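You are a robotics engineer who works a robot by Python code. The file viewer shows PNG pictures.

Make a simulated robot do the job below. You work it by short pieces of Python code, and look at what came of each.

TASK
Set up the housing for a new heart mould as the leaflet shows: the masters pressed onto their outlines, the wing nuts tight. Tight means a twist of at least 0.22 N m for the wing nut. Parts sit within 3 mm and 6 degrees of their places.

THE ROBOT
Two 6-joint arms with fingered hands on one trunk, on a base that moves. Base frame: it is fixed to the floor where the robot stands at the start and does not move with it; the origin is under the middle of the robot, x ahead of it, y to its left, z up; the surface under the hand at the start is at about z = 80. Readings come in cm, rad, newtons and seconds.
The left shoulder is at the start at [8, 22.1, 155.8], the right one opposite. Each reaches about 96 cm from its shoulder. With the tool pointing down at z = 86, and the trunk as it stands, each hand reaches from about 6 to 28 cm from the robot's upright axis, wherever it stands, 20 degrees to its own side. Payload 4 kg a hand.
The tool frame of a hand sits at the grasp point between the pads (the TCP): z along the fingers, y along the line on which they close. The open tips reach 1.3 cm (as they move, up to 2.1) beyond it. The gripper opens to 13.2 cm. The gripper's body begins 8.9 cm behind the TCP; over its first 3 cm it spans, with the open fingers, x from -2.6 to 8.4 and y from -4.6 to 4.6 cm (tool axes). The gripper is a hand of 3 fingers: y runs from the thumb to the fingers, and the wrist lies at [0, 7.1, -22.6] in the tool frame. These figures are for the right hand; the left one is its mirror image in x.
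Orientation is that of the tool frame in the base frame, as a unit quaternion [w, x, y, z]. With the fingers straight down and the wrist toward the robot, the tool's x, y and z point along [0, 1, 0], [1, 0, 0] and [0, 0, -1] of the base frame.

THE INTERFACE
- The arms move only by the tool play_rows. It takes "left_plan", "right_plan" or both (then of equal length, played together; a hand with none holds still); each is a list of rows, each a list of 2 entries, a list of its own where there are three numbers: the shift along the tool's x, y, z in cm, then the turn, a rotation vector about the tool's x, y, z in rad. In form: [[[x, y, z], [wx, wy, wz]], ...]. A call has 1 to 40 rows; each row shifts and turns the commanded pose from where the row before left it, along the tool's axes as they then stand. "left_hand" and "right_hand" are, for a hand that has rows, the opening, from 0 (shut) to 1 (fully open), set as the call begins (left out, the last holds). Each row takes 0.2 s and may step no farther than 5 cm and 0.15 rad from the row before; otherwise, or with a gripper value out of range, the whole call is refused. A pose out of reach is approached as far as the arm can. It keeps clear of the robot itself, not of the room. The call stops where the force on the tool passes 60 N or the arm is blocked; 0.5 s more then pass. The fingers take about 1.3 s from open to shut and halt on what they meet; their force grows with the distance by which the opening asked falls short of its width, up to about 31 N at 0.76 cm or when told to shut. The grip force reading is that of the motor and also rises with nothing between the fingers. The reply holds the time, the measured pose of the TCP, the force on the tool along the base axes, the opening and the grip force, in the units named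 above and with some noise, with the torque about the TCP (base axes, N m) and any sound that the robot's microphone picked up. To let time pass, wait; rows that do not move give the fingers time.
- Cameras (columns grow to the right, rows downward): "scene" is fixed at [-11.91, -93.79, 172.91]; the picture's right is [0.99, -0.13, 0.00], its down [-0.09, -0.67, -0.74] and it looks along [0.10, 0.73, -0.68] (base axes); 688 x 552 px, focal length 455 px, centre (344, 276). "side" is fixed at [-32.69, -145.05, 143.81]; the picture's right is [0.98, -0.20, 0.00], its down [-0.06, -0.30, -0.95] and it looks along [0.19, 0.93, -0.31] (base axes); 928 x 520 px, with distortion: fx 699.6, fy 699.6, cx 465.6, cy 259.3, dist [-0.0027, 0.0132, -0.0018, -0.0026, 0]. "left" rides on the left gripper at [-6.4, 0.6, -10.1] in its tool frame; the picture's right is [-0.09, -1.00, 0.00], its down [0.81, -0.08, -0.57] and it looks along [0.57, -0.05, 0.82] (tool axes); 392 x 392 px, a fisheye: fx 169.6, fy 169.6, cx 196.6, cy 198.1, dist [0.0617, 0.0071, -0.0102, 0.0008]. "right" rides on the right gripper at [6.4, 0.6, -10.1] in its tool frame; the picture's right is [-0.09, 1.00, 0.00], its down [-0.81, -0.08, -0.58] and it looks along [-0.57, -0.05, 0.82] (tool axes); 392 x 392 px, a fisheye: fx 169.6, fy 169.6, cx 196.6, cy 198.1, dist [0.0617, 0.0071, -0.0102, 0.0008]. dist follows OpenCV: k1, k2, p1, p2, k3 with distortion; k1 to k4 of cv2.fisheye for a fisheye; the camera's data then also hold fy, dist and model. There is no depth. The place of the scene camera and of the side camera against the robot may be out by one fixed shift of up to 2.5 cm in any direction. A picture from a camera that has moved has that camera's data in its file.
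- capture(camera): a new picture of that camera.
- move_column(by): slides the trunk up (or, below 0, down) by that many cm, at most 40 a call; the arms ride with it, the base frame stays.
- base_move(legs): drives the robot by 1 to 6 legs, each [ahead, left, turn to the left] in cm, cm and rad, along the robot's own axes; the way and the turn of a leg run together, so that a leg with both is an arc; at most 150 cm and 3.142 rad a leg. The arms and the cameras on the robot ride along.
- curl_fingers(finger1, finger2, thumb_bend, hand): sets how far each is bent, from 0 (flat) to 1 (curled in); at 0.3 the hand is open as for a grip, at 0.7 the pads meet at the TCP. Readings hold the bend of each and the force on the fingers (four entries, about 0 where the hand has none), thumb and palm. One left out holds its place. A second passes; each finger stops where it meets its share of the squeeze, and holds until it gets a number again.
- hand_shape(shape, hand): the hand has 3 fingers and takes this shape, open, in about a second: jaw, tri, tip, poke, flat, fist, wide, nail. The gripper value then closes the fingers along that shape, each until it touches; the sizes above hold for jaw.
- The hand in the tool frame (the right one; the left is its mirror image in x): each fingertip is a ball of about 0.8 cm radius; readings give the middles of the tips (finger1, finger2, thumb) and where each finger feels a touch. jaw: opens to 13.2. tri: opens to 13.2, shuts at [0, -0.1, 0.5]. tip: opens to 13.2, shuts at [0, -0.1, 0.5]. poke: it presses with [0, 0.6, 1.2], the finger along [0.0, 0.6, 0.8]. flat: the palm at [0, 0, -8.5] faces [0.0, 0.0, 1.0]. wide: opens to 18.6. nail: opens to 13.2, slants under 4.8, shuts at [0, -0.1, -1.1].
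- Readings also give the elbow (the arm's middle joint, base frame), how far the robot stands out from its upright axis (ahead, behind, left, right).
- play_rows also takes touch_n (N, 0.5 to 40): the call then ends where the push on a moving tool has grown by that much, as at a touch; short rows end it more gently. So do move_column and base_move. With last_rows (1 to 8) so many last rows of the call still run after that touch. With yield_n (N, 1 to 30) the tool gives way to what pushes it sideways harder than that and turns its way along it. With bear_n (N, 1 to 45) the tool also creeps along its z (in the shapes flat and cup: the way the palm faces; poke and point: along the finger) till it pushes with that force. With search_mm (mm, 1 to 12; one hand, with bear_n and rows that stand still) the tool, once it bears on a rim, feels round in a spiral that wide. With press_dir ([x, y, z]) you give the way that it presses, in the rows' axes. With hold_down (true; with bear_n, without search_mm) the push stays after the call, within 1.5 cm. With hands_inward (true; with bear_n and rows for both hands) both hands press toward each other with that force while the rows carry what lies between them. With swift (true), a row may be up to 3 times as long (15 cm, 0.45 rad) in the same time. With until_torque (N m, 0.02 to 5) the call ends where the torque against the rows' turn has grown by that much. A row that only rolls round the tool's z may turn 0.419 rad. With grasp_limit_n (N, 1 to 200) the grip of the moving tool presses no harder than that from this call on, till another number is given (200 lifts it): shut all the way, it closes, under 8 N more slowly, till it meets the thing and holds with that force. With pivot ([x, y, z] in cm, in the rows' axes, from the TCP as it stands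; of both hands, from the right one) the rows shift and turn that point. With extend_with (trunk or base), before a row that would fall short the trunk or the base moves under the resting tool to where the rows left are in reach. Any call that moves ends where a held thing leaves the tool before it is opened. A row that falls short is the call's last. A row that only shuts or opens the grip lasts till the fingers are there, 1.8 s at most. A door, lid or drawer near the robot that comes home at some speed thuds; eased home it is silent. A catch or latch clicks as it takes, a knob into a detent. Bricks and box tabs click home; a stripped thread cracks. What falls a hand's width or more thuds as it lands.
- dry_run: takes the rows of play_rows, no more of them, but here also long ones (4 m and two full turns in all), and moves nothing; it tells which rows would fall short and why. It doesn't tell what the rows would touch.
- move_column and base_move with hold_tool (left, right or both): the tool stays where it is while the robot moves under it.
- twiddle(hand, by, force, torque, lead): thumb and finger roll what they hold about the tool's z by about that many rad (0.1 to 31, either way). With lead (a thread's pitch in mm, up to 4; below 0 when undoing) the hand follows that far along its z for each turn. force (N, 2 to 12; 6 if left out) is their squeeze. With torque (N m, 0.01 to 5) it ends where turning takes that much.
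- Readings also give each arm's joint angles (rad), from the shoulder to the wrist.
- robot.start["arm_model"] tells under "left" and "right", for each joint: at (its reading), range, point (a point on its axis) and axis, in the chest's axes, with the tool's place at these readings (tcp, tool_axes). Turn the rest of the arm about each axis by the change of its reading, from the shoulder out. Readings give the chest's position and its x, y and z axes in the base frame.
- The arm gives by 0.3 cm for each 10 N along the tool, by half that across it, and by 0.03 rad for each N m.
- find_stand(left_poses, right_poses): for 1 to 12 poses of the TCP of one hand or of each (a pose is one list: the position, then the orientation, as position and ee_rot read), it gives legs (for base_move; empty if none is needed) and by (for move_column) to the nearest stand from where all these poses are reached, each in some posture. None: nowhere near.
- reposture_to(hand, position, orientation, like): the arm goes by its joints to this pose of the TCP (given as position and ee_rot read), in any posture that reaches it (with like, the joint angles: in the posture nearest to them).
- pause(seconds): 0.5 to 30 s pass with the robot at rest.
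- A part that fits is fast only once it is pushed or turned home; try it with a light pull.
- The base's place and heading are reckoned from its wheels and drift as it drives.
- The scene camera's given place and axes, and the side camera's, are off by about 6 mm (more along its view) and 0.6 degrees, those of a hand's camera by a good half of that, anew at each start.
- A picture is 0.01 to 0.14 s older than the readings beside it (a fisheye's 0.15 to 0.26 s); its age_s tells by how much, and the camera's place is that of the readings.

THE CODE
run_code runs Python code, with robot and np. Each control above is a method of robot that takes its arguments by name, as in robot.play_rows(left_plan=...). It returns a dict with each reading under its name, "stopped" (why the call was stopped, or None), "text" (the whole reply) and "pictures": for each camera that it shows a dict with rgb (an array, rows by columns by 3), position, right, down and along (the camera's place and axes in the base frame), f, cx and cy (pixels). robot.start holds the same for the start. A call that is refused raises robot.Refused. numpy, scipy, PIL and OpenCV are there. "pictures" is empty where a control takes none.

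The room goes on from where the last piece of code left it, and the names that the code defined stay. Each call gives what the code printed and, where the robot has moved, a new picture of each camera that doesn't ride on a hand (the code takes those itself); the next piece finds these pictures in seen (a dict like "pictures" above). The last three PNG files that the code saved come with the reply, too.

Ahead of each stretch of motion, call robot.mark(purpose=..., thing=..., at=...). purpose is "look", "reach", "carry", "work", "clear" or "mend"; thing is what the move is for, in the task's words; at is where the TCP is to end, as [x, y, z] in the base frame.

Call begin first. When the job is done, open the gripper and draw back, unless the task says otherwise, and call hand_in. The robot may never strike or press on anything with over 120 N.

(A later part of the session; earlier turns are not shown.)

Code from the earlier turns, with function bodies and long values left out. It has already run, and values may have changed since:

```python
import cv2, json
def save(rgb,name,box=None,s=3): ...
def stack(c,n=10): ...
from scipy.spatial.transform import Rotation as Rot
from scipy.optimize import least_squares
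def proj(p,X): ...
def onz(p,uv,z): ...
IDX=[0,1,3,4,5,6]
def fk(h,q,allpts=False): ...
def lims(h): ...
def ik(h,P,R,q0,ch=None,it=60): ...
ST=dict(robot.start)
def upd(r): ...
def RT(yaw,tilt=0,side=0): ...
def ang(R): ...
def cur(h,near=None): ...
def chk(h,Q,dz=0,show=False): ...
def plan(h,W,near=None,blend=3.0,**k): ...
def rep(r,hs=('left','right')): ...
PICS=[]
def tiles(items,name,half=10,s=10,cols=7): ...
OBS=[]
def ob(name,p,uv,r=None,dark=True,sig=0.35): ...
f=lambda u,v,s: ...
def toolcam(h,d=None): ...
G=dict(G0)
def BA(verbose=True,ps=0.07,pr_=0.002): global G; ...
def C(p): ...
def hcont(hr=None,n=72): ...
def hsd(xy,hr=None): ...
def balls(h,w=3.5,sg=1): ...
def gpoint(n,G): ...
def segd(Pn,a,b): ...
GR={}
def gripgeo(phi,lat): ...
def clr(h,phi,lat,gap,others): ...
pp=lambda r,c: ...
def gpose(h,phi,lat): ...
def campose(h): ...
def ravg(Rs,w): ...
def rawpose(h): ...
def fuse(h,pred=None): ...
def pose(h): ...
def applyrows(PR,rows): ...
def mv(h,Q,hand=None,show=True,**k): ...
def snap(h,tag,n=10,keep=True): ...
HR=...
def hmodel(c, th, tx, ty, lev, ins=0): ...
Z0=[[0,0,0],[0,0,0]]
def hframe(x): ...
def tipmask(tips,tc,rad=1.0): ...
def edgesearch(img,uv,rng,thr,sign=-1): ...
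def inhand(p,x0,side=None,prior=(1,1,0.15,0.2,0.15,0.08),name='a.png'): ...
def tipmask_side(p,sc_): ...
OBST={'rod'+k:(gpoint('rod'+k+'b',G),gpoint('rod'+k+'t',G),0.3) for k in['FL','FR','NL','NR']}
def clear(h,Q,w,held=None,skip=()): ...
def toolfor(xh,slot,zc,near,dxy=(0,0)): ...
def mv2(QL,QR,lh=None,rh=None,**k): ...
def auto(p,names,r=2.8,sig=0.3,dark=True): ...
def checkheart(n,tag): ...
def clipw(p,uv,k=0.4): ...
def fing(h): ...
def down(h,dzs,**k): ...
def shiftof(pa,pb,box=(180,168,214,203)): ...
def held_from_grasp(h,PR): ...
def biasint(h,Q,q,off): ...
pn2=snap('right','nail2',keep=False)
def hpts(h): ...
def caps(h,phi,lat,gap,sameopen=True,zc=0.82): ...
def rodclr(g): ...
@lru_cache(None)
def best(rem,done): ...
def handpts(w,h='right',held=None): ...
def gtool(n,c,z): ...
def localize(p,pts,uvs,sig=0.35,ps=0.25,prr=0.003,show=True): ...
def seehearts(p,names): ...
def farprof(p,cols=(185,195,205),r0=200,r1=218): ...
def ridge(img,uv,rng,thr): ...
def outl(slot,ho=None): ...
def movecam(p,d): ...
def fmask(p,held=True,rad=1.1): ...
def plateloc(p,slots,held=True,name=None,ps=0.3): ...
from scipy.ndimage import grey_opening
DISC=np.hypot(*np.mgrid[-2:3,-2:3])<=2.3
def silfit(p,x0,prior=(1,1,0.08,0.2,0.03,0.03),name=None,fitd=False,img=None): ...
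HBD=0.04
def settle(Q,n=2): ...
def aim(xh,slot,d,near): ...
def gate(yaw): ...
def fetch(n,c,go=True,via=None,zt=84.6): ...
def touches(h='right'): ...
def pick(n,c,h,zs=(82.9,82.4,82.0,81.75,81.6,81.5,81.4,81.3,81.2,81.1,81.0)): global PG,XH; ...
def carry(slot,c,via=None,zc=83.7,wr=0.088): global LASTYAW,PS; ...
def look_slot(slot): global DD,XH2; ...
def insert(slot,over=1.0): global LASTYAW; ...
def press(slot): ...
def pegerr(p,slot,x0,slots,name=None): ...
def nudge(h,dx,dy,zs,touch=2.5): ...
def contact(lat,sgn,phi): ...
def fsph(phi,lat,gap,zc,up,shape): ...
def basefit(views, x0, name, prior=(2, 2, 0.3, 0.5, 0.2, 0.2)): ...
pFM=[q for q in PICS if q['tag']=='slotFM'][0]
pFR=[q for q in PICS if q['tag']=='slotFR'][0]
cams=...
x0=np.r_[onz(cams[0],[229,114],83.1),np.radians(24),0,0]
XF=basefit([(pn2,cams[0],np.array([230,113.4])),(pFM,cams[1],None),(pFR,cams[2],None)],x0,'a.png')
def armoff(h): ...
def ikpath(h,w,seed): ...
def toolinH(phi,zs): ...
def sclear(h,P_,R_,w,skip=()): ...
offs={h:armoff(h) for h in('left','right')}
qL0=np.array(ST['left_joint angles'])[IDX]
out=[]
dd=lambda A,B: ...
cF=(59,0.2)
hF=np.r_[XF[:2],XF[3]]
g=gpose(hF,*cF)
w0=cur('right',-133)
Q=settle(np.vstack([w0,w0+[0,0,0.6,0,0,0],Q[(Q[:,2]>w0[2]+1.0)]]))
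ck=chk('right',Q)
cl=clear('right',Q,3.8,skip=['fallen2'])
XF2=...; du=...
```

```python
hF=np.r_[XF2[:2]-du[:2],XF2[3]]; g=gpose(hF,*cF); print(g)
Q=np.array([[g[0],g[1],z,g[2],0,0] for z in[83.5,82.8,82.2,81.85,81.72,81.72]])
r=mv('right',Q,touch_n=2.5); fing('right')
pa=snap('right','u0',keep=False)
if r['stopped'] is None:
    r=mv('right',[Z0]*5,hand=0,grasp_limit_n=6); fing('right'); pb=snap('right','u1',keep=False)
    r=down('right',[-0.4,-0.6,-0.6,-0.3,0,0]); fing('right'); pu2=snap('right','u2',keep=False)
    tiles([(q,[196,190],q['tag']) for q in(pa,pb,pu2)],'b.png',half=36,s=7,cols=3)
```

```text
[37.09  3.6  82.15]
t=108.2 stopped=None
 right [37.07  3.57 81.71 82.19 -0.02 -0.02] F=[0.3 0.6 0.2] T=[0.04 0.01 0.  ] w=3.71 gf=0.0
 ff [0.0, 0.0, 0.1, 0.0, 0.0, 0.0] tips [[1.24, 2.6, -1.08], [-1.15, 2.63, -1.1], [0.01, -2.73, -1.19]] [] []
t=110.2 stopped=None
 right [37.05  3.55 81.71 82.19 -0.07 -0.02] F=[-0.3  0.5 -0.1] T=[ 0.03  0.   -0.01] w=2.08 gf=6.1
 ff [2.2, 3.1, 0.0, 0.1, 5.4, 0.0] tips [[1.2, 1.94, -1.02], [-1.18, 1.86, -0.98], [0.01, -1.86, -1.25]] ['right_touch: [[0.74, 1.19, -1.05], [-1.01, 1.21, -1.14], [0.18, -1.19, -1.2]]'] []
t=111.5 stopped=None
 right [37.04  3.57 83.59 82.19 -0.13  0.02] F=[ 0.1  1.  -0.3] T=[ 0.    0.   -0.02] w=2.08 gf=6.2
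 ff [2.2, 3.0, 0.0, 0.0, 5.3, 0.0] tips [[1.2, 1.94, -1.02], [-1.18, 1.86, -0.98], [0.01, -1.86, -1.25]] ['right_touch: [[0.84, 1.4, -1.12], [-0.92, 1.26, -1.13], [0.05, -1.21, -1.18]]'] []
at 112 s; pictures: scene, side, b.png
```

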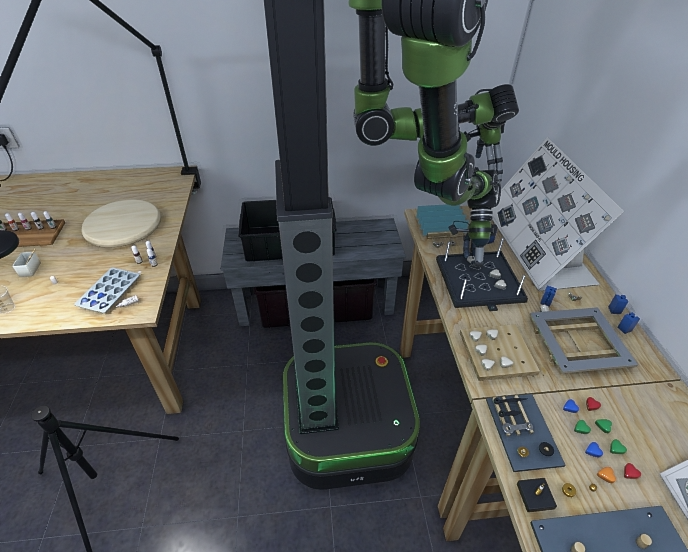

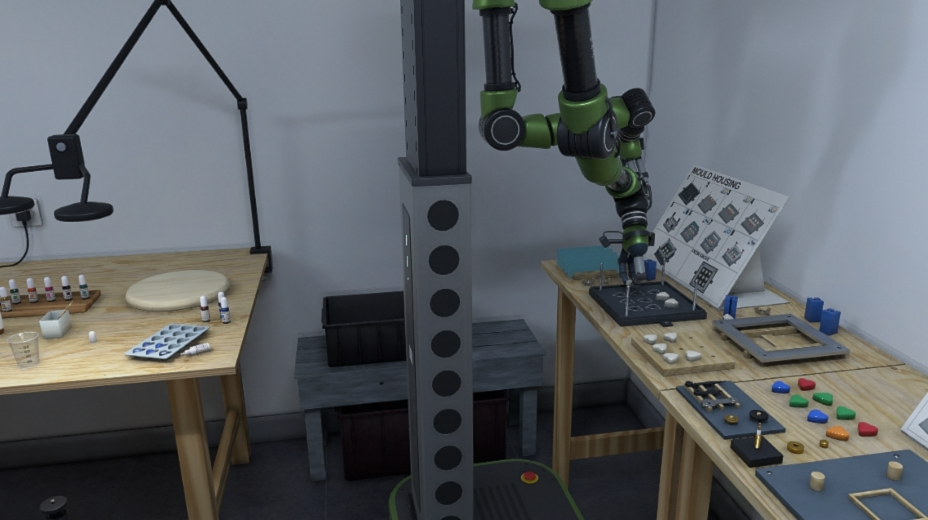

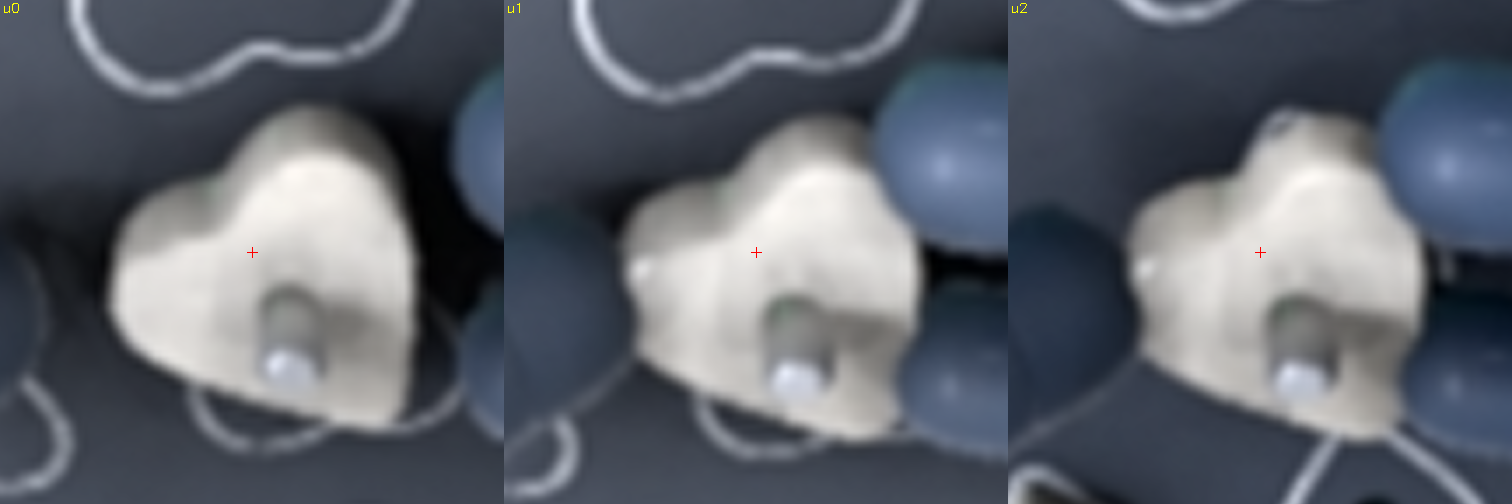

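```python
OBST.pop('fallen2',None)
def upfit(p,x0,peg,name):
    # x: base centre (tool), tip heading (from tool y toward tool x), tilts; the master's top faces +z of the tool
    tc=toolcam(p['hand']); a=np.asarray(p['rgb']); img=grey_opening(a[...,0],footprint=DISC); m=tipmask(p['tips'],tc,1.0); x=np.array(x0,float)
    def L(x): c,M=hframe(x); return np.c_[hcont(HR+HBD),np.zeros(72)]@M.T+c
    for it in range(4):
        es=[e for e in edgesearch(img,proj(tc,L(x)),4 if it<2 else 2,8) if m(e[1])]
        def res(y):
            uv=proj(tc,L(y)); c,M=hframe(y)
            return np.r_[(y-x0)/[1,1,0.05,0.3,0.06,0.04],[(uv[i]-e)@n/0.8 for i,e,n in es],(proj(tc,c+M[:,2]*PEG)-peg)/0.3]
        s=least_squares(res,x,loss='soft_l1'); x=s.x
    c,M=hframe(x); tiles([(p,proj(tc,c),'',proj(tc,L(x))[::2],proj(tc,c+M[:,2]*np.array([[0],[PEG]])))],name,half=32,s=10,cols=1); print(x[:3],np.degrees(x[3:]),len(es)); return x
PEG=0.95
XU=upfit(pu2,[-0.2,0.25,-1.35,np.radians(-59),0,0],np.array([202.1,208.0]),'a.png')
cU,MU=hframe(XU); MU=MU@np.diag([1,-1,-1])   # true master axes (z = its top) in the right tool frame
def Hpose(az,el,roll):
    zH=np.array([np.cos(np.radians(az))*np.cos(np.radians(el)),np.sin(np.radians(az))*np.cos(np.radians(el)),np.sin(np.radians(el))])
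    e1=np.cross([0,0,1.],zH); e1/=np.linalg.norm(e1); e2=np.cross(zH,e1); xH=np.cos(np.radians(roll))*e1+np.sin(np.radians(roll))*e2
    return np.array([xH,np.cross(zH,xH),zH]).T
HPOS=np.array([38.5,-0.7,97.]); MH=Hpose(115,0,120)
RR=MH@MU.T; PR=HPOS-RR@cU
def lefttool(HPOS,MH,back,phi=41,lat=0.1):
    g=np.array([contact(lat,-1,np.radians(phi)),contact(lat+1.2,1,np.radians(phi)),contact(lat-1.2,1,np.radians(phi))])
    T=toolinH(phi,-1); y=T[:,1]; x=np.array([-y[1],y[0],0])
    o=lat*x+((g[1,0]+g[2,0])/2-g[0,0])/2*y+0.07*y+np.array([0,0,0.9-1.1+back])
    return HPOS+MH@o,MH@T
PL,RL=lefttool(HPOS,MH,3.0)
qR,ok=ik('right',PR,RR,[0,0.15,0.95,1,-1.4,-2.55],armoff('right')); qL,ok2=ik('left',PL,RL,[0,-0.1,1.1,1.3,-1.65,-0.85],armoff('left')); print(qR,ok,qL,ok2,ang(RR),ang(RL))
def jline(h,qs,n):
    qs=np.array(qs); off=armoff(h); s=np.r_[0,np.cumsum(np.abs(np.diff(qs,axis=0)).max(1))]; u=np.linspace(0,1,n+1)[1:]; u=0.6*u+0.4*(1-np.cos(np.pi*u))/2
    from scipy.interpolate import PchipInterpolator
    return [(lambda P,R:(P+off,R))(*fk(h,q)) for q in PchipInterpolator(s/s[-1],qs)(u)]
def prows(h,L):
    P,R=pose(h); rows=[]
    for P2,R2 in L: rows.append([(R.T@(P2-P)).tolist(),Rot.from_matrix(R.T@R2).as_rotvec().tolist()]); P,R=P2,R2
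    return rows
def qnow(h):
    q=np.array(ST[h+'_joint angles'])[IDX]; return ik(h,*pose(h),q,armoff(h))[0]
qa=ikpath('right',[38.3,0.5,93,95,5,0],82); qb=ikpath('right',[38.4,0,96,120,10,0],82)
LR=jline('right',[qnow('right'),qa,qR],38); LL=jline('left',[qnow('left'),qL],38)
for h,L in(('right',LR),('left',LL)):
    rows=np.array(prows(h,L)); print(h,np.linalg.norm(rows,axis=2).max(0)); print(np.array([np.r_[P,sclear(h,P,R,2.2 if h=='right' else 6)] for P,R in L])[::3].T)
```

```text
[-0.31  0.31 -1.28] [-62.61   0.48  -0.76] 33
[-0.01  0.1   1.    1.04 -1.33 -2.67] True [ 0.11 -0.13  1.14  1.2  -1.74 -0.89] True [-154.11   57.39  -90.  ] [ 25.  19. -90.]
right [1.11 0.1 ]
[[37.43 38.44 38.86 38.58 37.93 36.89 35.52 34.12 33.07 32.76 33.39 34.94 37.1 ]
 [ 3.51  3.14  2.34  1.13 -0.1  -0.95 -1.27 -1.09 -0.53  0.18  0.79  1.01  0.66]
 [84.29 86.92 90.07 92.59 92.99 92.92 92.87 93.02 93.49 94.25 95.13 95.94 96.47]
 [-1.42  1.17  4.26  6.72  7.09  6.86  6.47  6.11  5.28  4.09  3.62  3.72  3.99]]
left [1.31 0.07]
[[ 46.04  45.23  44.11  42.72  41.15  39.58  38.19  37.15  36.54  36.32  36.42  36.71  37.07]
 [ 26.44  24.35  21.78  18.81  15.58  12.3    9.21   6.53   4.43   2.98   2.12   1.76   1.74]
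 [101.38  99.2   96.97  94.93  93.34  92.37  92.08  92.4   93.15  94.11  95.1   95.97  96.66]
 [  9.     9.     8.66   6.15   4.11   2.8    2.33   2.6    1.12   1.29   2.91   4.18   5.01]]
at 112 s; pictures: a.png
```

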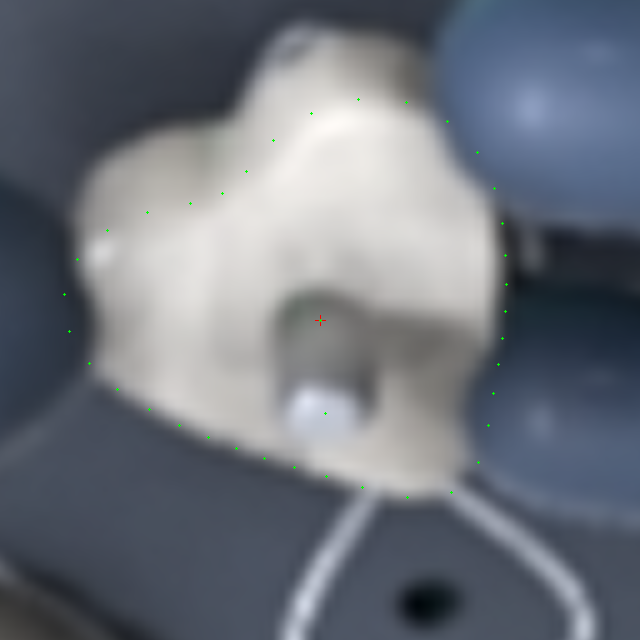

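```python
from scipy.spatial.transform import Slerp
from scipy.interpolate import PchipInterpolator
def cpath(h,pos,rots,n,ease=0.4):
    # pos: [(t,P)], rots: [(t,R)], t in 0..1; the start is the present pose
    P0,R0=pose(h); u=np.linspace(0,1,n+1)[1:]; u=(1-ease)*u+ease*(1-np.cos(np.pi*u))/2
    Ps=PchipInterpolator([0]+[t for t,_ in pos],np.array([P0]+[p for _,p in pos]))(u)
    Rs=Slerp([0]+[t for t,_ in rots],Rot.from_matrix([R0]+[r for _,r in rots]))(np.clip(u,0,1)).as_matrix()
    return list(zip(Ps,Rs))
def lchk(h,L,w,skip=(),held=None):
    q=qnow(h); off=armoff(h); Lm=lims(h); worst=np.ones(6)*9; bad=[]; dq=0
    for i,(P,R) in enumerate(L):
        q2,ok=ik(h,P,R,q,off); dq=max(dq,np.abs(q2-q).max()); q=q2; m=np.minimum(q-Lm[:,0],Lm[:,1]-q); worst=np.minimum(worst,m)
        if not ok or m.min()<0: bad.append(i)
    H=handpts(w,h,held); res={}
    for P,R in L:
        X=H[:,:3]@R.T+P
        for n,(a,b,r) in OBST.items():
            if n in skip: continue
            t=np.clip((X-a)@(b-a)/((b-a)@(b-a)),0,1); res[n]=min(res.get(n,99),(np.linalg.norm(X-a-t[:,None]*(b-a),axis=1)-H[:,3]-r).min())
        inl=(X[:,1]>-8.5-H[:,3])&(X[:,1]<34.5+H[:,3])&(X[:,2]<107+H[:,3])
        if inl.any(): res['leaflet']=min(res.get('leaflet',99),((X-[53.2,0,80.4])@[-0.866,0,0.5]-H[:,3])[inl].min())
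        res['wall']=min(res.get('wall',99),(76-X[:,0]-H[:,3]).min()); res['lowz']=min(res.get('lowz',199),(X[:,2]-H[:,3]).min())
    rows=np.array(prows(h,L)); res={k:round(float(v),1) for k,v in res.items() if v<4 or k=='lowz'}
    print(h,'n',len(L),'bad',bad,'margins',worst,'end',q,'dq',round(dq,2),'step',np.linalg.norm(rows,axis=2).max(0),res); return not bad and min(res.values())>0.6
def handgap(LL,LR,wl,wr):
    A,B=handpts(wl,'left'),handpts(wr,'right')
    return np.array([dd(np.c_[A[:,:3]@a[1].T+a[0],A[:,3]],np.c_[B[:,:3]@b[1].T+b[0],B[:,3]]) for a,b in zip(LL,LR)])
OBST['rack']=(np.array([32,27,82.]),np.array([38,27,82.]),5.5)
P0,R0=pose('right')
LR=cpath('right',[(0.25,[38,2,90]),(0.55,[38.3,0,95.5]),(1,PR)],[(0.15,RT(90,2,0)),(1,RR)],38)
PL9,_=lefttool(HPOS,MH,10)
LL=cpath('left',[(0.45,[39,19,100]),(0.8,PL9),(1,PL)],[(0.85,RL),(1,RL)],38)
lchk('right',LR,2.2); lchk('left',LL,6); print(handgap(LL,LR,8,2.2))
print(robot.dry_run(left_plan=prows('left',LL),right_plan=prows('right',LR))['text'])
```

```text
right n 38 bad [] margins [1.04 0.99 0.85 1.82 0.18 0.33] end [-0.01  0.1   1.    1.04 -1.33 -2.67] dq 0.08 step [0.76 0.07] {'rodFR': 3.8, 'lowz': 84.4}
left n 38 bad [11, 12, 13, 14, 15, 16, 17, 18, 19, 20, 21, 22, 23, 24, 25] margins [ 1.48  0.98  0.69  1.66 -0.1   1.42] end [ 0.11 -0.13  1.14  1.2  -1.74 -0.89] dq 0.07 step [1.23 0.08] {'lowz': 92.2}
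[ 5.35  5.42  5.52  5.65  5.8   5.99  6.21  7.14  8.41  9.73 11.08 12.05 11.86 11.74 11.72 11.77 11.88 12.   11.9  11.56 11.06 10.55 10.04  9.56  9.12  8.71
  8.28  7.81  7.33  6.87  6.34  5.65  5.01  4.44  3.96  3.49  2.93  2.43]
left hand would fall short: row 13, 14, 15, 16, 18 (row 13: joint 5 at its end (1 is at the shoulder); short by 0.4 cm and 0.035 rad; the last pose is in reach with the trunk moved by -25.0 cm; with extend_with the robot looks for a place from which the rows are in reach)
left fingertips at the last pose, as now bent (base frame): [[43.5, 4.1, 100.4], [44.2, 4.4, 98.1], [31.0, -1.6, 94.4]]
right fingertips at the last pose, as now bent (base frame): [[36.5, -1.4, 97.6], [38.3, -0.5, 98.9], [39.3, -0.2, 95.0]]
at 112 s; pictures: scene, side
```

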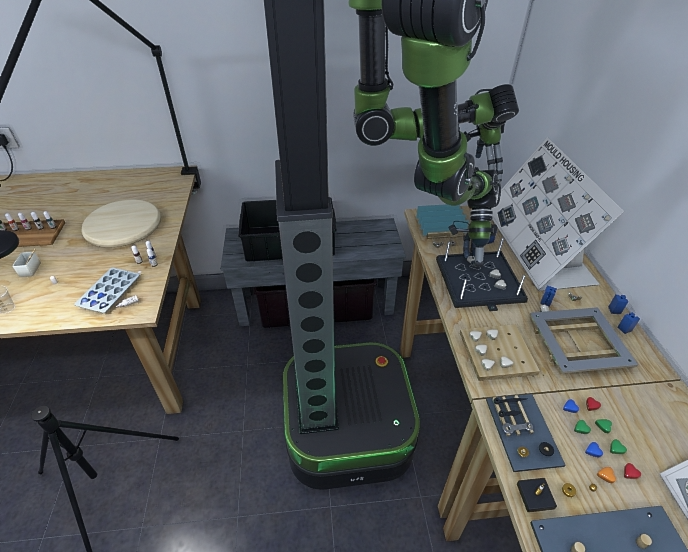

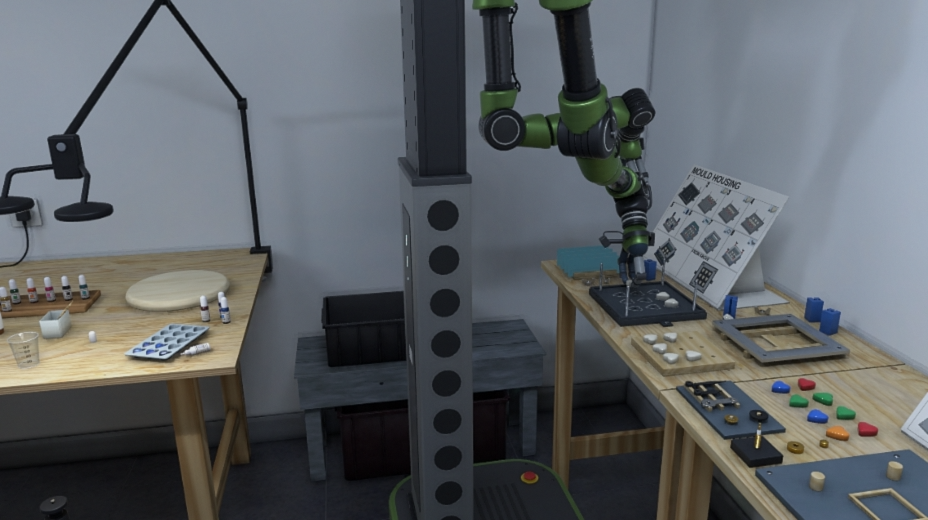

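```python
q9,_=ik('left',PL9,RL,qL,armoff('left')); qs=qnow('left')
rots=[(t,fk('left',qs+(q9-qs)*t/0.85)[1]) for t in(0.2,0.4,0.6,0.85)]+[(1,RL)]
LL=cpath('left',[(0.45,[40,17,99]),(0.8,PL9),(1,PL)],rots,38)
ok=lchk('right',LR,2.2) and lchk('left',LL,6); print(handgap(LL,LR,8,2.2).min())
t=robot.dry_run(left_plan=prows('left',LL),right_plan=prows('right',LR))['text']; print(t)
def lmv(plans,hands={},show=True,**k):
    a={h+'_plan':(prows(h,L) if isinstance(L[0],tuple) else L) for h,L in plans.items()}
    for h,v in hands.items(): a[h+'_hand']=float(v)
    pred={h:applyrows(pose(h),a[h+'_plan']) for h in plans}
    r=upd(robot.play_rows(**a,**k))
    for h in pred: fuse(h,pred[h] if r['stopped'] is None and 'bear_n' not in k and np.linalg.norm(r[h+'_contact_force'])<3 else None)
    if show: rep(r,list(plans))
    return r
if ok and 'every row' in t:
    robot.mark(purpose='mend',thing='heart master',at=HPOS.tolist())
    r=upd(robot.hand_shape(shape='nail',hand='left'))
    r=lmv({'left':LL+[LL[-1]]*2,'right':LR+[LR[-1]]*2},{'left':3.8/13.2}); fing('right'); fing('left')
    hl=snap('left','ho1',keep=False); hr=snap('right','ho1',keep=False); save(hl['rgb'],'l.png',s=3); save(hr['rgb'],'r.png',s=3)
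```

```text
right n 38 bad [] margins [1.04 0.99 0.85 1.82 0.18 0.33] end [-0.01  0.1   1.    1.04 -1.33 -2.67] dq 0.08 step [0.76 0.07] {'rodFR': 3.8, 'lowz': 84.4}
left n 38 bad [14, 15, 16, 17, 18, 19, 20, 21, 22, 23, 24] margins [ 1.5   0.98  0.7   1.66 -0.04  1.43] end [ 0.11 -0.13  1.14  1.2  -1.74 -0.89] dq 0.07 step [1.08 0.09] {'lowz': 92.2}
2.4325477133134257
left hand would fall short: row 16, 18 (row 16: joint 5 at its end (1 is at the shoulder); short by 0.4 cm and 0.035 rad; the last pose is in reach with the trunk moved by -25.0 cm; with extend_with the robot looks for a place from which the rows are in reach)
left fingertips at the last pose, as now bent (base frame): [[43.5, 4.1, 100.4], [44.2, 4.4, 98.1], [31.0, -1.6, 94.4]]
right fingertips at the last pose, as now bent (base frame): [[36.5, -1.4, 97.6], [38.3, -0.5, 98.9], [39.3, -0.2, 95.0]]
at 112 s; pictures: scene, side
```

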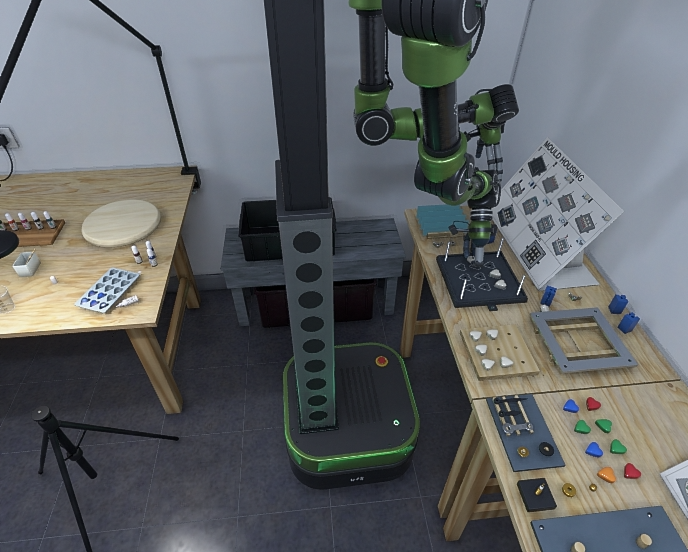

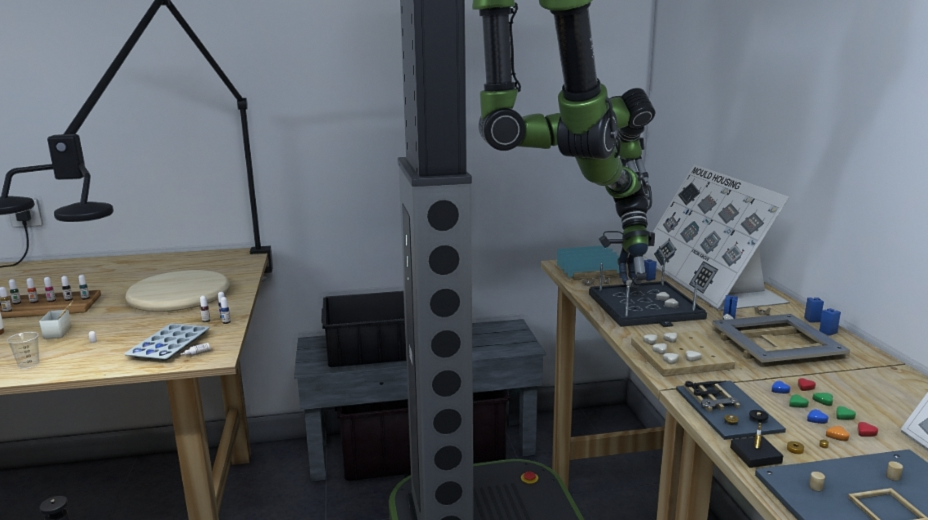

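```python
LL=cpath('left',[(0.42,[39,13,96]),(0.8,PL9),(1,PL)],rots,38)
ok=lchk('right',LR,2.2) and lchk('left',LL,6); print(handgap(LL,LR,8,2.2).round(1))
t=robot.dry_run(left_plan=prows('left',LL),right_plan=prows('right',LR))['text']; print(t)
if ok and 'every row' in t and handgap(LL,LR,8,2.2).min()>2:
    robot.mark(purpose='mend',thing='heart master',at=HPOS.tolist())
    r=upd(robot.hand_shape(shape='nail',hand='left'))
    r=lmv({'left':LL+[LL[-1]]*2,'right':LR+[LR[-1]]*2},{'left':3.8/13.2}); fing('right'); fing('left')
    hl=snap('left','ho1',keep=False); hr=snap('right','ho1',keep=False); save(hl['rgb'],'l.png',s=3); save(hr['rgb'],'r.png',s=3)
```

```text
right n 38 bad [] margins [1.04 0.99 0.85 1.82 0.18 0.33] end [-0.01  0.1   1.    1.04 -1.33 -2.67] dq 0.08 step [0.76 0.07] {'rodFR': 3.8, 'lowz': 84.4}
left n 38 bad [] margins [1.51 0.98 0.7  1.66 0.03 1.44] end [ 0.11 -0.13  1.14  1.2  -1.74 -0.89] dq 0.07 step [1.16 0.09] {'lowz': 92.2}
[4.9 4.5 4.1 3.9 3.7 3.6 3.7 4.5 5.6 6.2 5.5 4.9 4.6 4.6 4.7 4.9 5.1 5.2 5.4 5.7 5.9 6.2 6.5 6.8 7.1 7.3 7.4 7.5 7.4 7.2 6.8 6.1 5.5 4.8 4.2 3.6 3.  2.4]
every row is in reach
left fingertips at the last pose, as now bent (base frame): [[43.5, 4.1, 100.4], [44.2, 4.4, 98.1], [31.0, -1.6, 94.4]]
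right fingertips at the last pose, as now bent (base frame): [[36.5, -1.4, 97.6], [38.3, -0.5, 98.9], [39.3, -0.2, 95.0]]
t=120.7 stopped=None
 left [ 37.25   1.74  96.84  24.95  19.04 -89.88] F=[-0.2 -0.3  0.1] T=[-0.03 -0.02 -0.02] w=3.71 gf=0.0
 right [  37.88    0.32   96.65 -153.92   57.26  -90.24] F=[-0.8 -0.5  0.5] T=[0.01 0.01 0.03] w=2.00 gf=6.1
 ff [2.1, 3.2, 0.1, 0.1, 5.2, 0.0] tips [[1.2, 1.94, -1.02], [-1.17, 1.94, -1.08], [0.02, -1.89, -1.1]] ['right_touch: [[0.81, 1.37, -1.12], [-0.99, 1.39, -1.19], [0.03, -1.24, -1.14]]'] []
 ff [0.0, 0.0, 0.0, 0.0, 0.0, 0.0] tips [[-1.18, 2.71, -1.1], [1.18, 2.73, -1.1], [-0.02, -2.8, -1.19]] [] []
at 121 s; pictures: scene, side, l.png, r.png
```

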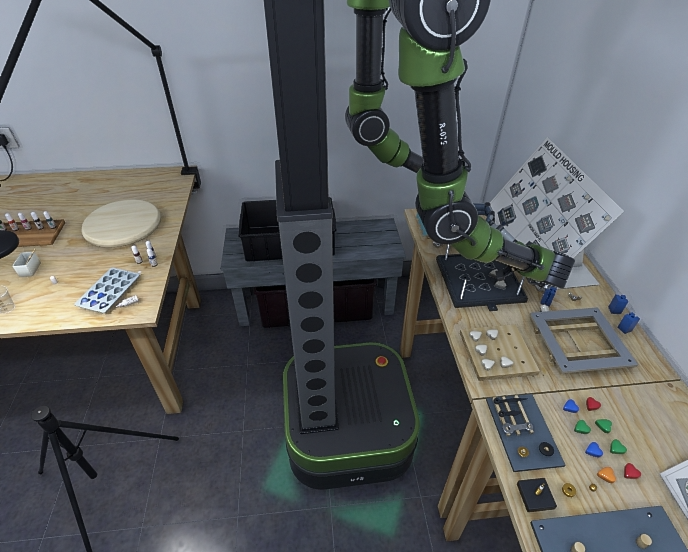

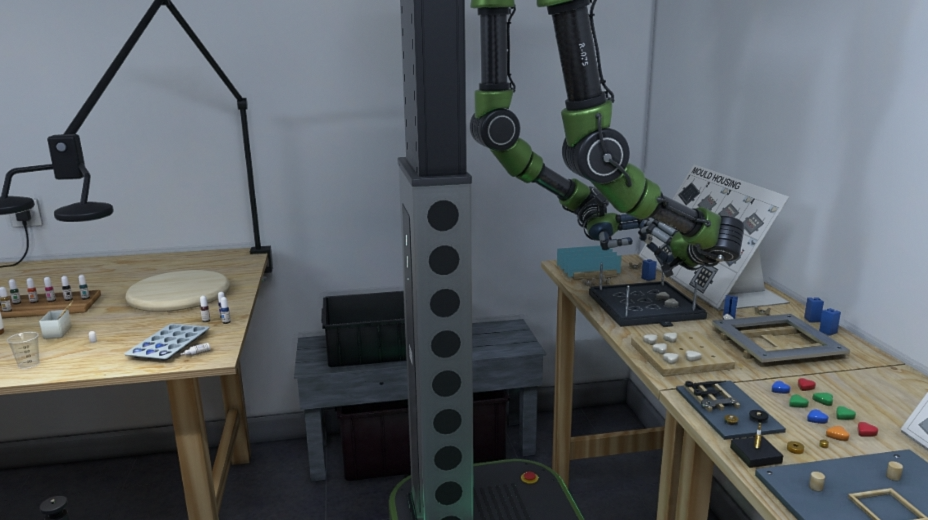

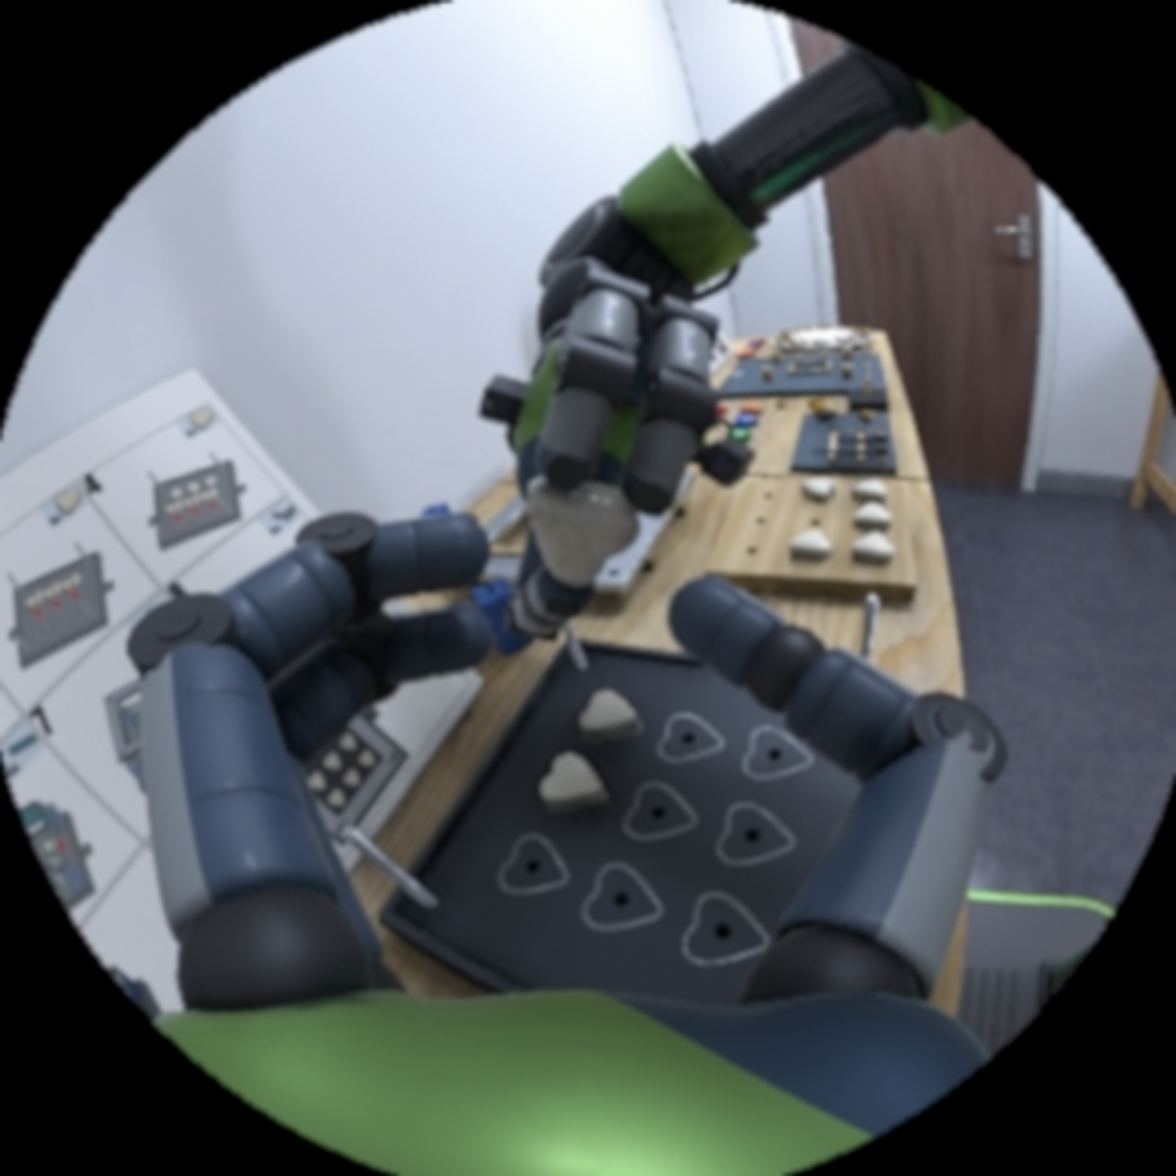

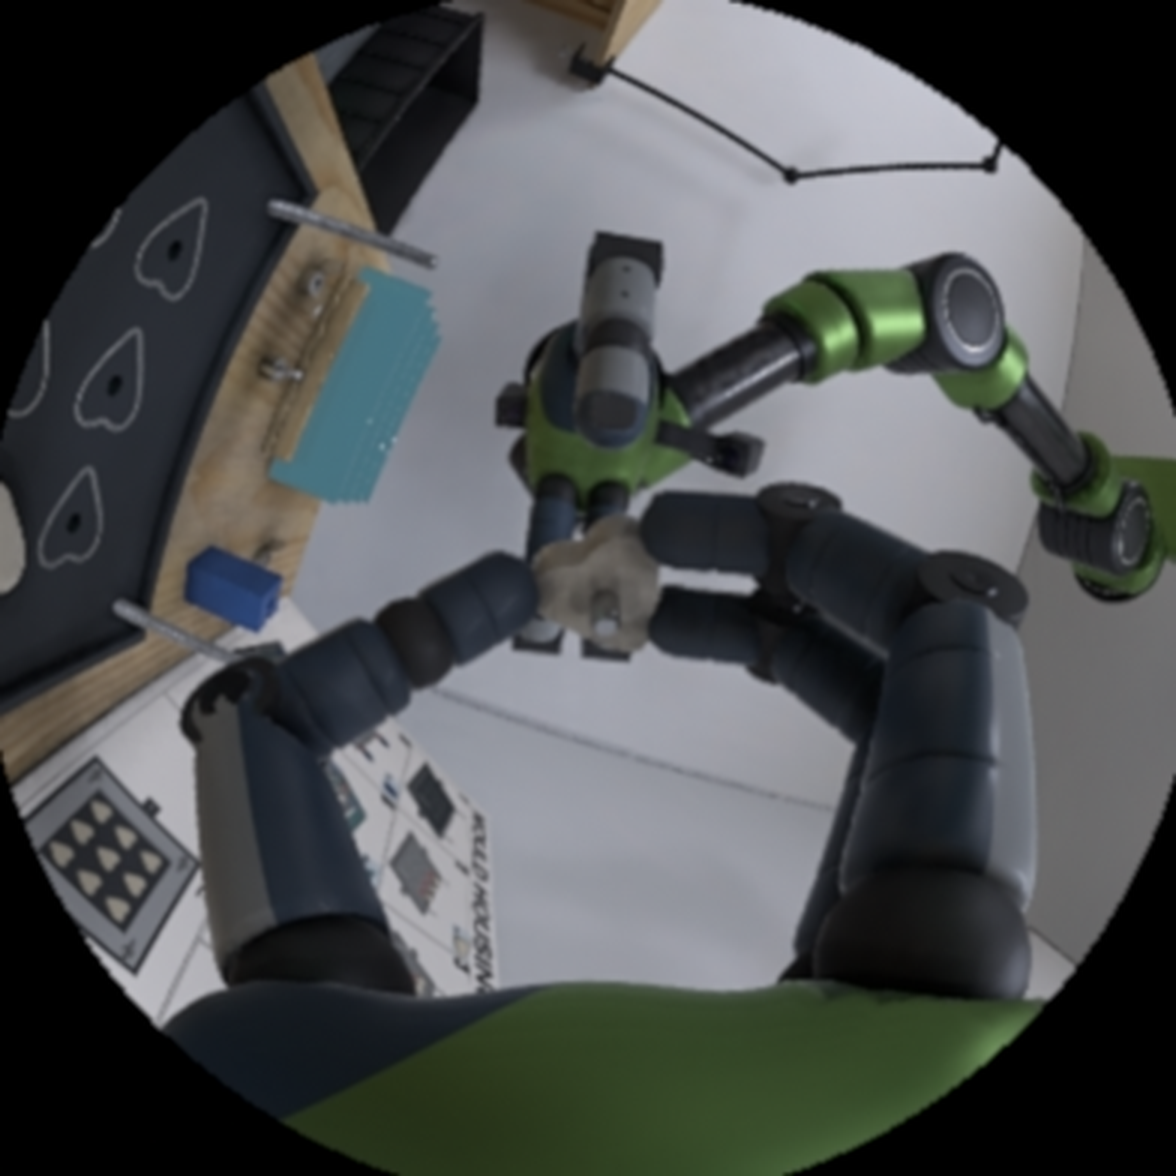

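```python
hl['rgb']=stack('left',24)['rgb']; hr['rgb']=stack('right',24)['rgb']; PICS.append(hl)
N0=len(OBS)
auto(hl,['h_'+n for n in['FL','ML','NL','MM','NM','MR','NR']],2.6,0.35); auto(hl,['f1'],1.6,0.6)
ob('rodFLb',hl,f(431,901,3),sig=1); ob('rodFLt',hl,f(351,834,3),sig=1); ob('rodNRt',hl,f(873,599,3),sig=1); ob('rodFRb',hl,f(581,664,3),sig=1)
tl=toolcam('left'); 
def circ(tc,t,r=0.8):
    dvec=t-tc['position']; dvec=dvec/np.linalg.norm(dvec); e1=np.cross(dvec,[0.1,0.2,1]); e1/=np.linalg.norm(e1); e2=np.cross(dvec,e1)
    an=np.linspace(0,2*np.pi,30)[:,None]; return proj(tc,t+r*(np.cos(an)*e1+np.sin(an)*e2))
BA(False)
tl=toolcam('left')
tiles([(hl,[196,195],'',*[circ(tl,t) for t in hl['tips']])],'a.png',half=55,s=9,cols=1)
XU=upfit(hr,XU,f(605,626,3),'b.png')
cU,MU=hframe(XU); MU=MU@np.diag([1,-1,-1]); P_,R_=pose('right'); HPOS2=P_+R_@cU; MH2=R_@MU
hc=lambda lev,ins:np.c_[hcont(HR-ins),np.full(72,lev)]@MH2.T+HPOS2
tiles([(hl,proj(C(hl),HPOS2),'',proj(C(hl),hc(0,-HBD))[::2],proj(C(hl),hc(1.12,0)),*[circ(C(hl),P_+R_@t) for t in hr['tips']]),(hr,[200,160],'',*[circ(C(hr),hl['tcp'][0]+hl['tcp'][1]@t) for t in hl['tips']])],'c.png',half=36,s=10,cols=2)
```

```text
cost 52.29840455230089 n 457
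left [ 0.22 -0.15  0.27] [-0.07  0.37  0.16] +- [0.08 0.08 0.07] [0.18 0.14 0.13]
right [0.04 0.27 0.55] [-0.23 -0.05  0.04] +- [0.04 0.05 0.07] [0.11 0.11 0.11]
scene [-1.43 -0.34  0.36] [-0.28 -0.25  0.09] +- [0.66 0.72 0.39] [0.27 0.27 0.21]
side [-1.47  0.17  0.27] [-0.49 -0.24  0.61] +- [0.77 0.81 0.52] [0.25 0.25 0.21]
{'px': '38.601+-0.052', 'py': '-0.696+-0.046', 'pz': '81.658+-0.088', 'pt': '-0.023+-0.002', 'pitx': '4.500+-0.015', 'pity': '4.500+-0.015', 'ox': '-0.009+-0.031', 'a': '8.198+-0.021', 'rz': '88.680+-0.089', 'fx': '55.999+-0.056', 'fy': '-26.708+-0.058', 'fz': '82.249+-0.089', 'ft': '-0.023+-0.003', 'postz': '85.154+-0.099', 'tx': '33.759+-0.043', 'ty': '-27.289+-0.043', 'tz': '82.130+-0.101', 'tt': '-0.013+-0.002', 'tp': '4.514+-0.022'}
big: []
[-0.36  0.34 -1.24] [-64.81  -3.28  -0.5 ] 22
at 121 s; pictures: a.png, b.png, c.png
```

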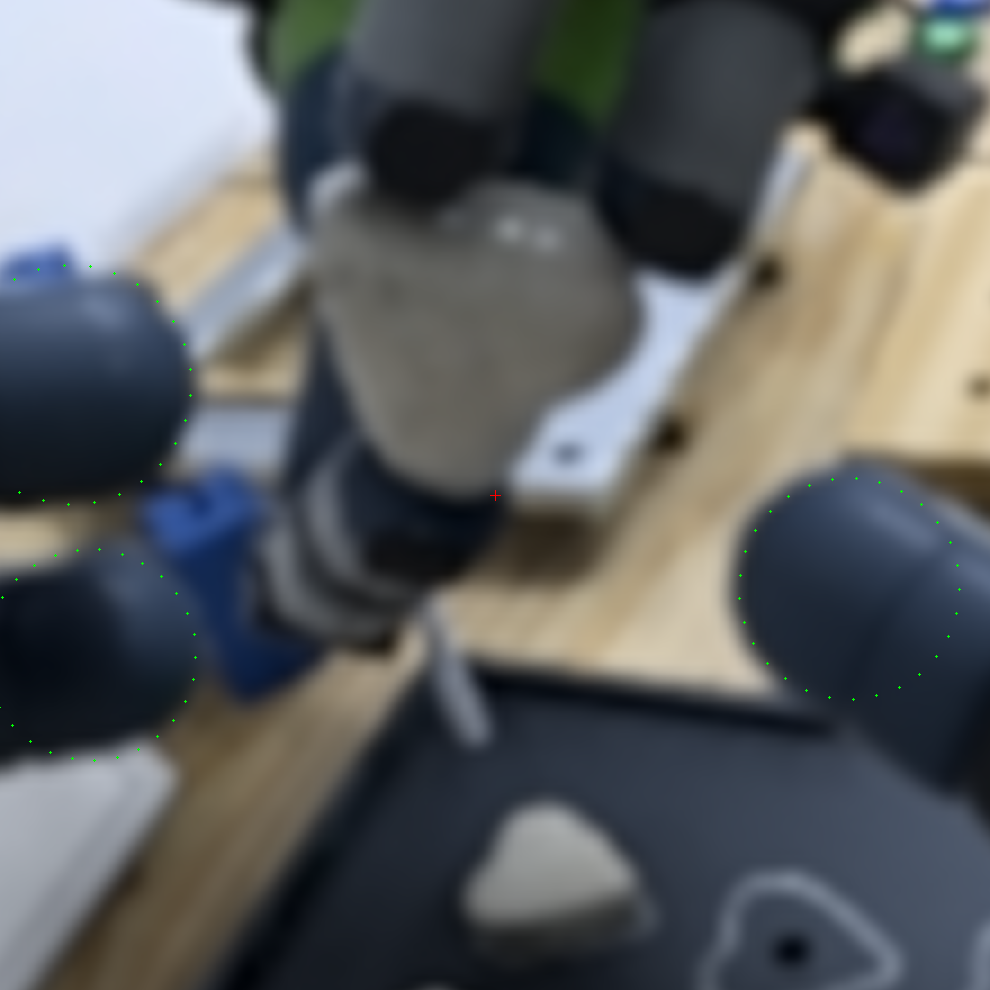

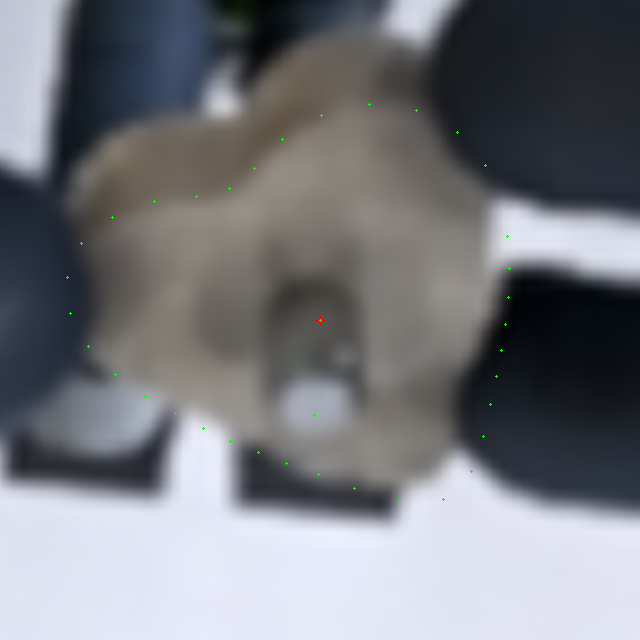

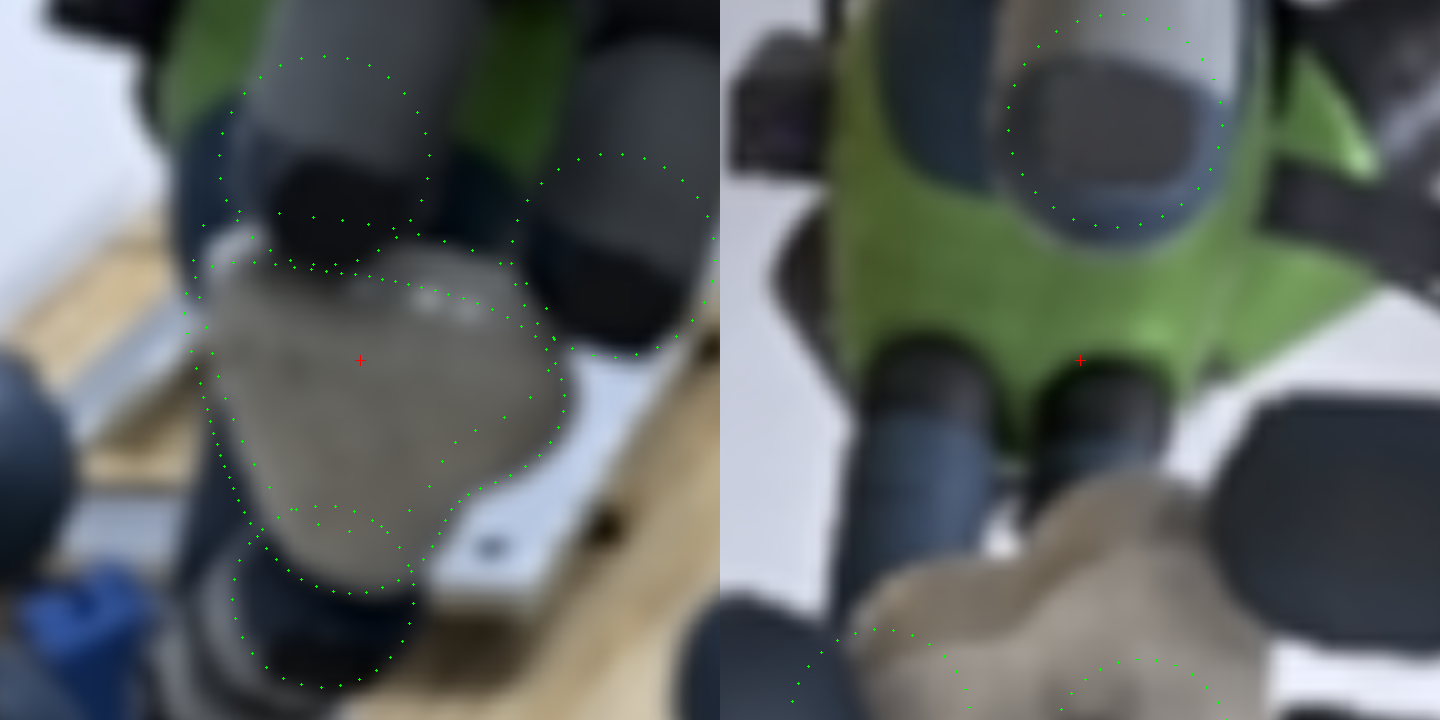

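```python
XU=np.array([-0.34,0.31,-1.28,np.radians(-62.5),np.radians(-1.5),np.radians(-0.5)])
cU,MU=hframe(XU); MU=MU@np.diag([1,-1,-1]); P_,R_=pose('right'); HPOS2=P_+R_@cU; MH2=R_@MU
PL0,RL0=lefttool(HPOS2,MH2,0.0,phi=40,lat=0.1); PL0=PL0-0.07*RL0[:,1]
Pn,Rn=pose('left'); print(Rn.T@(PL0-Pn),np.degrees(Rot.from_matrix(Rn.T@RL0).as_rotvec()))
LL=[(PL0-b*RL0[:,2],RL0) for b in[2.4,1.8,1.3,0.9,0.6,0.35,0.15,0,0,0]]
print(robot.dry_run(left_plan=prows('left',LL))['text'])
r=lmv({'left':LL},touch_n=2.0); fing('left'); fing('right')
hl2=snap('left','ho2',16,keep=False); hr2=snap('right','ho2',16,keep=False)
tiles([(hl2,[196,190],'left'),(hr2,[196,190],'right')],'c.png',half=45,s=8,cols=2)
```

```text
[-0.1  -0.05  3.04] [-0.69  1.89  1.19]
every row is in reach
left fingertips at the last pose, as now bent (base frame): [[39.9, 0.8, 99.0], [40.7, 1.2, 96.8], [35.6, -1.1, 96.0]]
t=122.9 stopped=None
 left [ 38.42  -1.01  96.94  25.58  20.25 -88.44] F=[0.3 0.  0. ] T=[ 0.03 -0.03  0.01] w=3.71 gf=0.0
 ff [0.0, 0.0, 0.0, 0.1, 0.1, 0.0] tips [[-1.18, 2.71, -1.1], [1.18, 2.73, -1.1], [-0.02, -2.8, -1.19]] [] []
 ff [2.1, 3.2, 0.0, 0.0, 5.3, 0.1] tips [[1.2, 1.94, -1.02], [-1.17, 1.94, -1.08], [0.02, -1.89, -1.1]] ['right_touch: [[0.79, 1.33, -1.08], [-0.94, 1.28, -1.07], [0.01, -1.22, -1.07]]'] []
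at 123 s; pictures: scene, side, c.png
```

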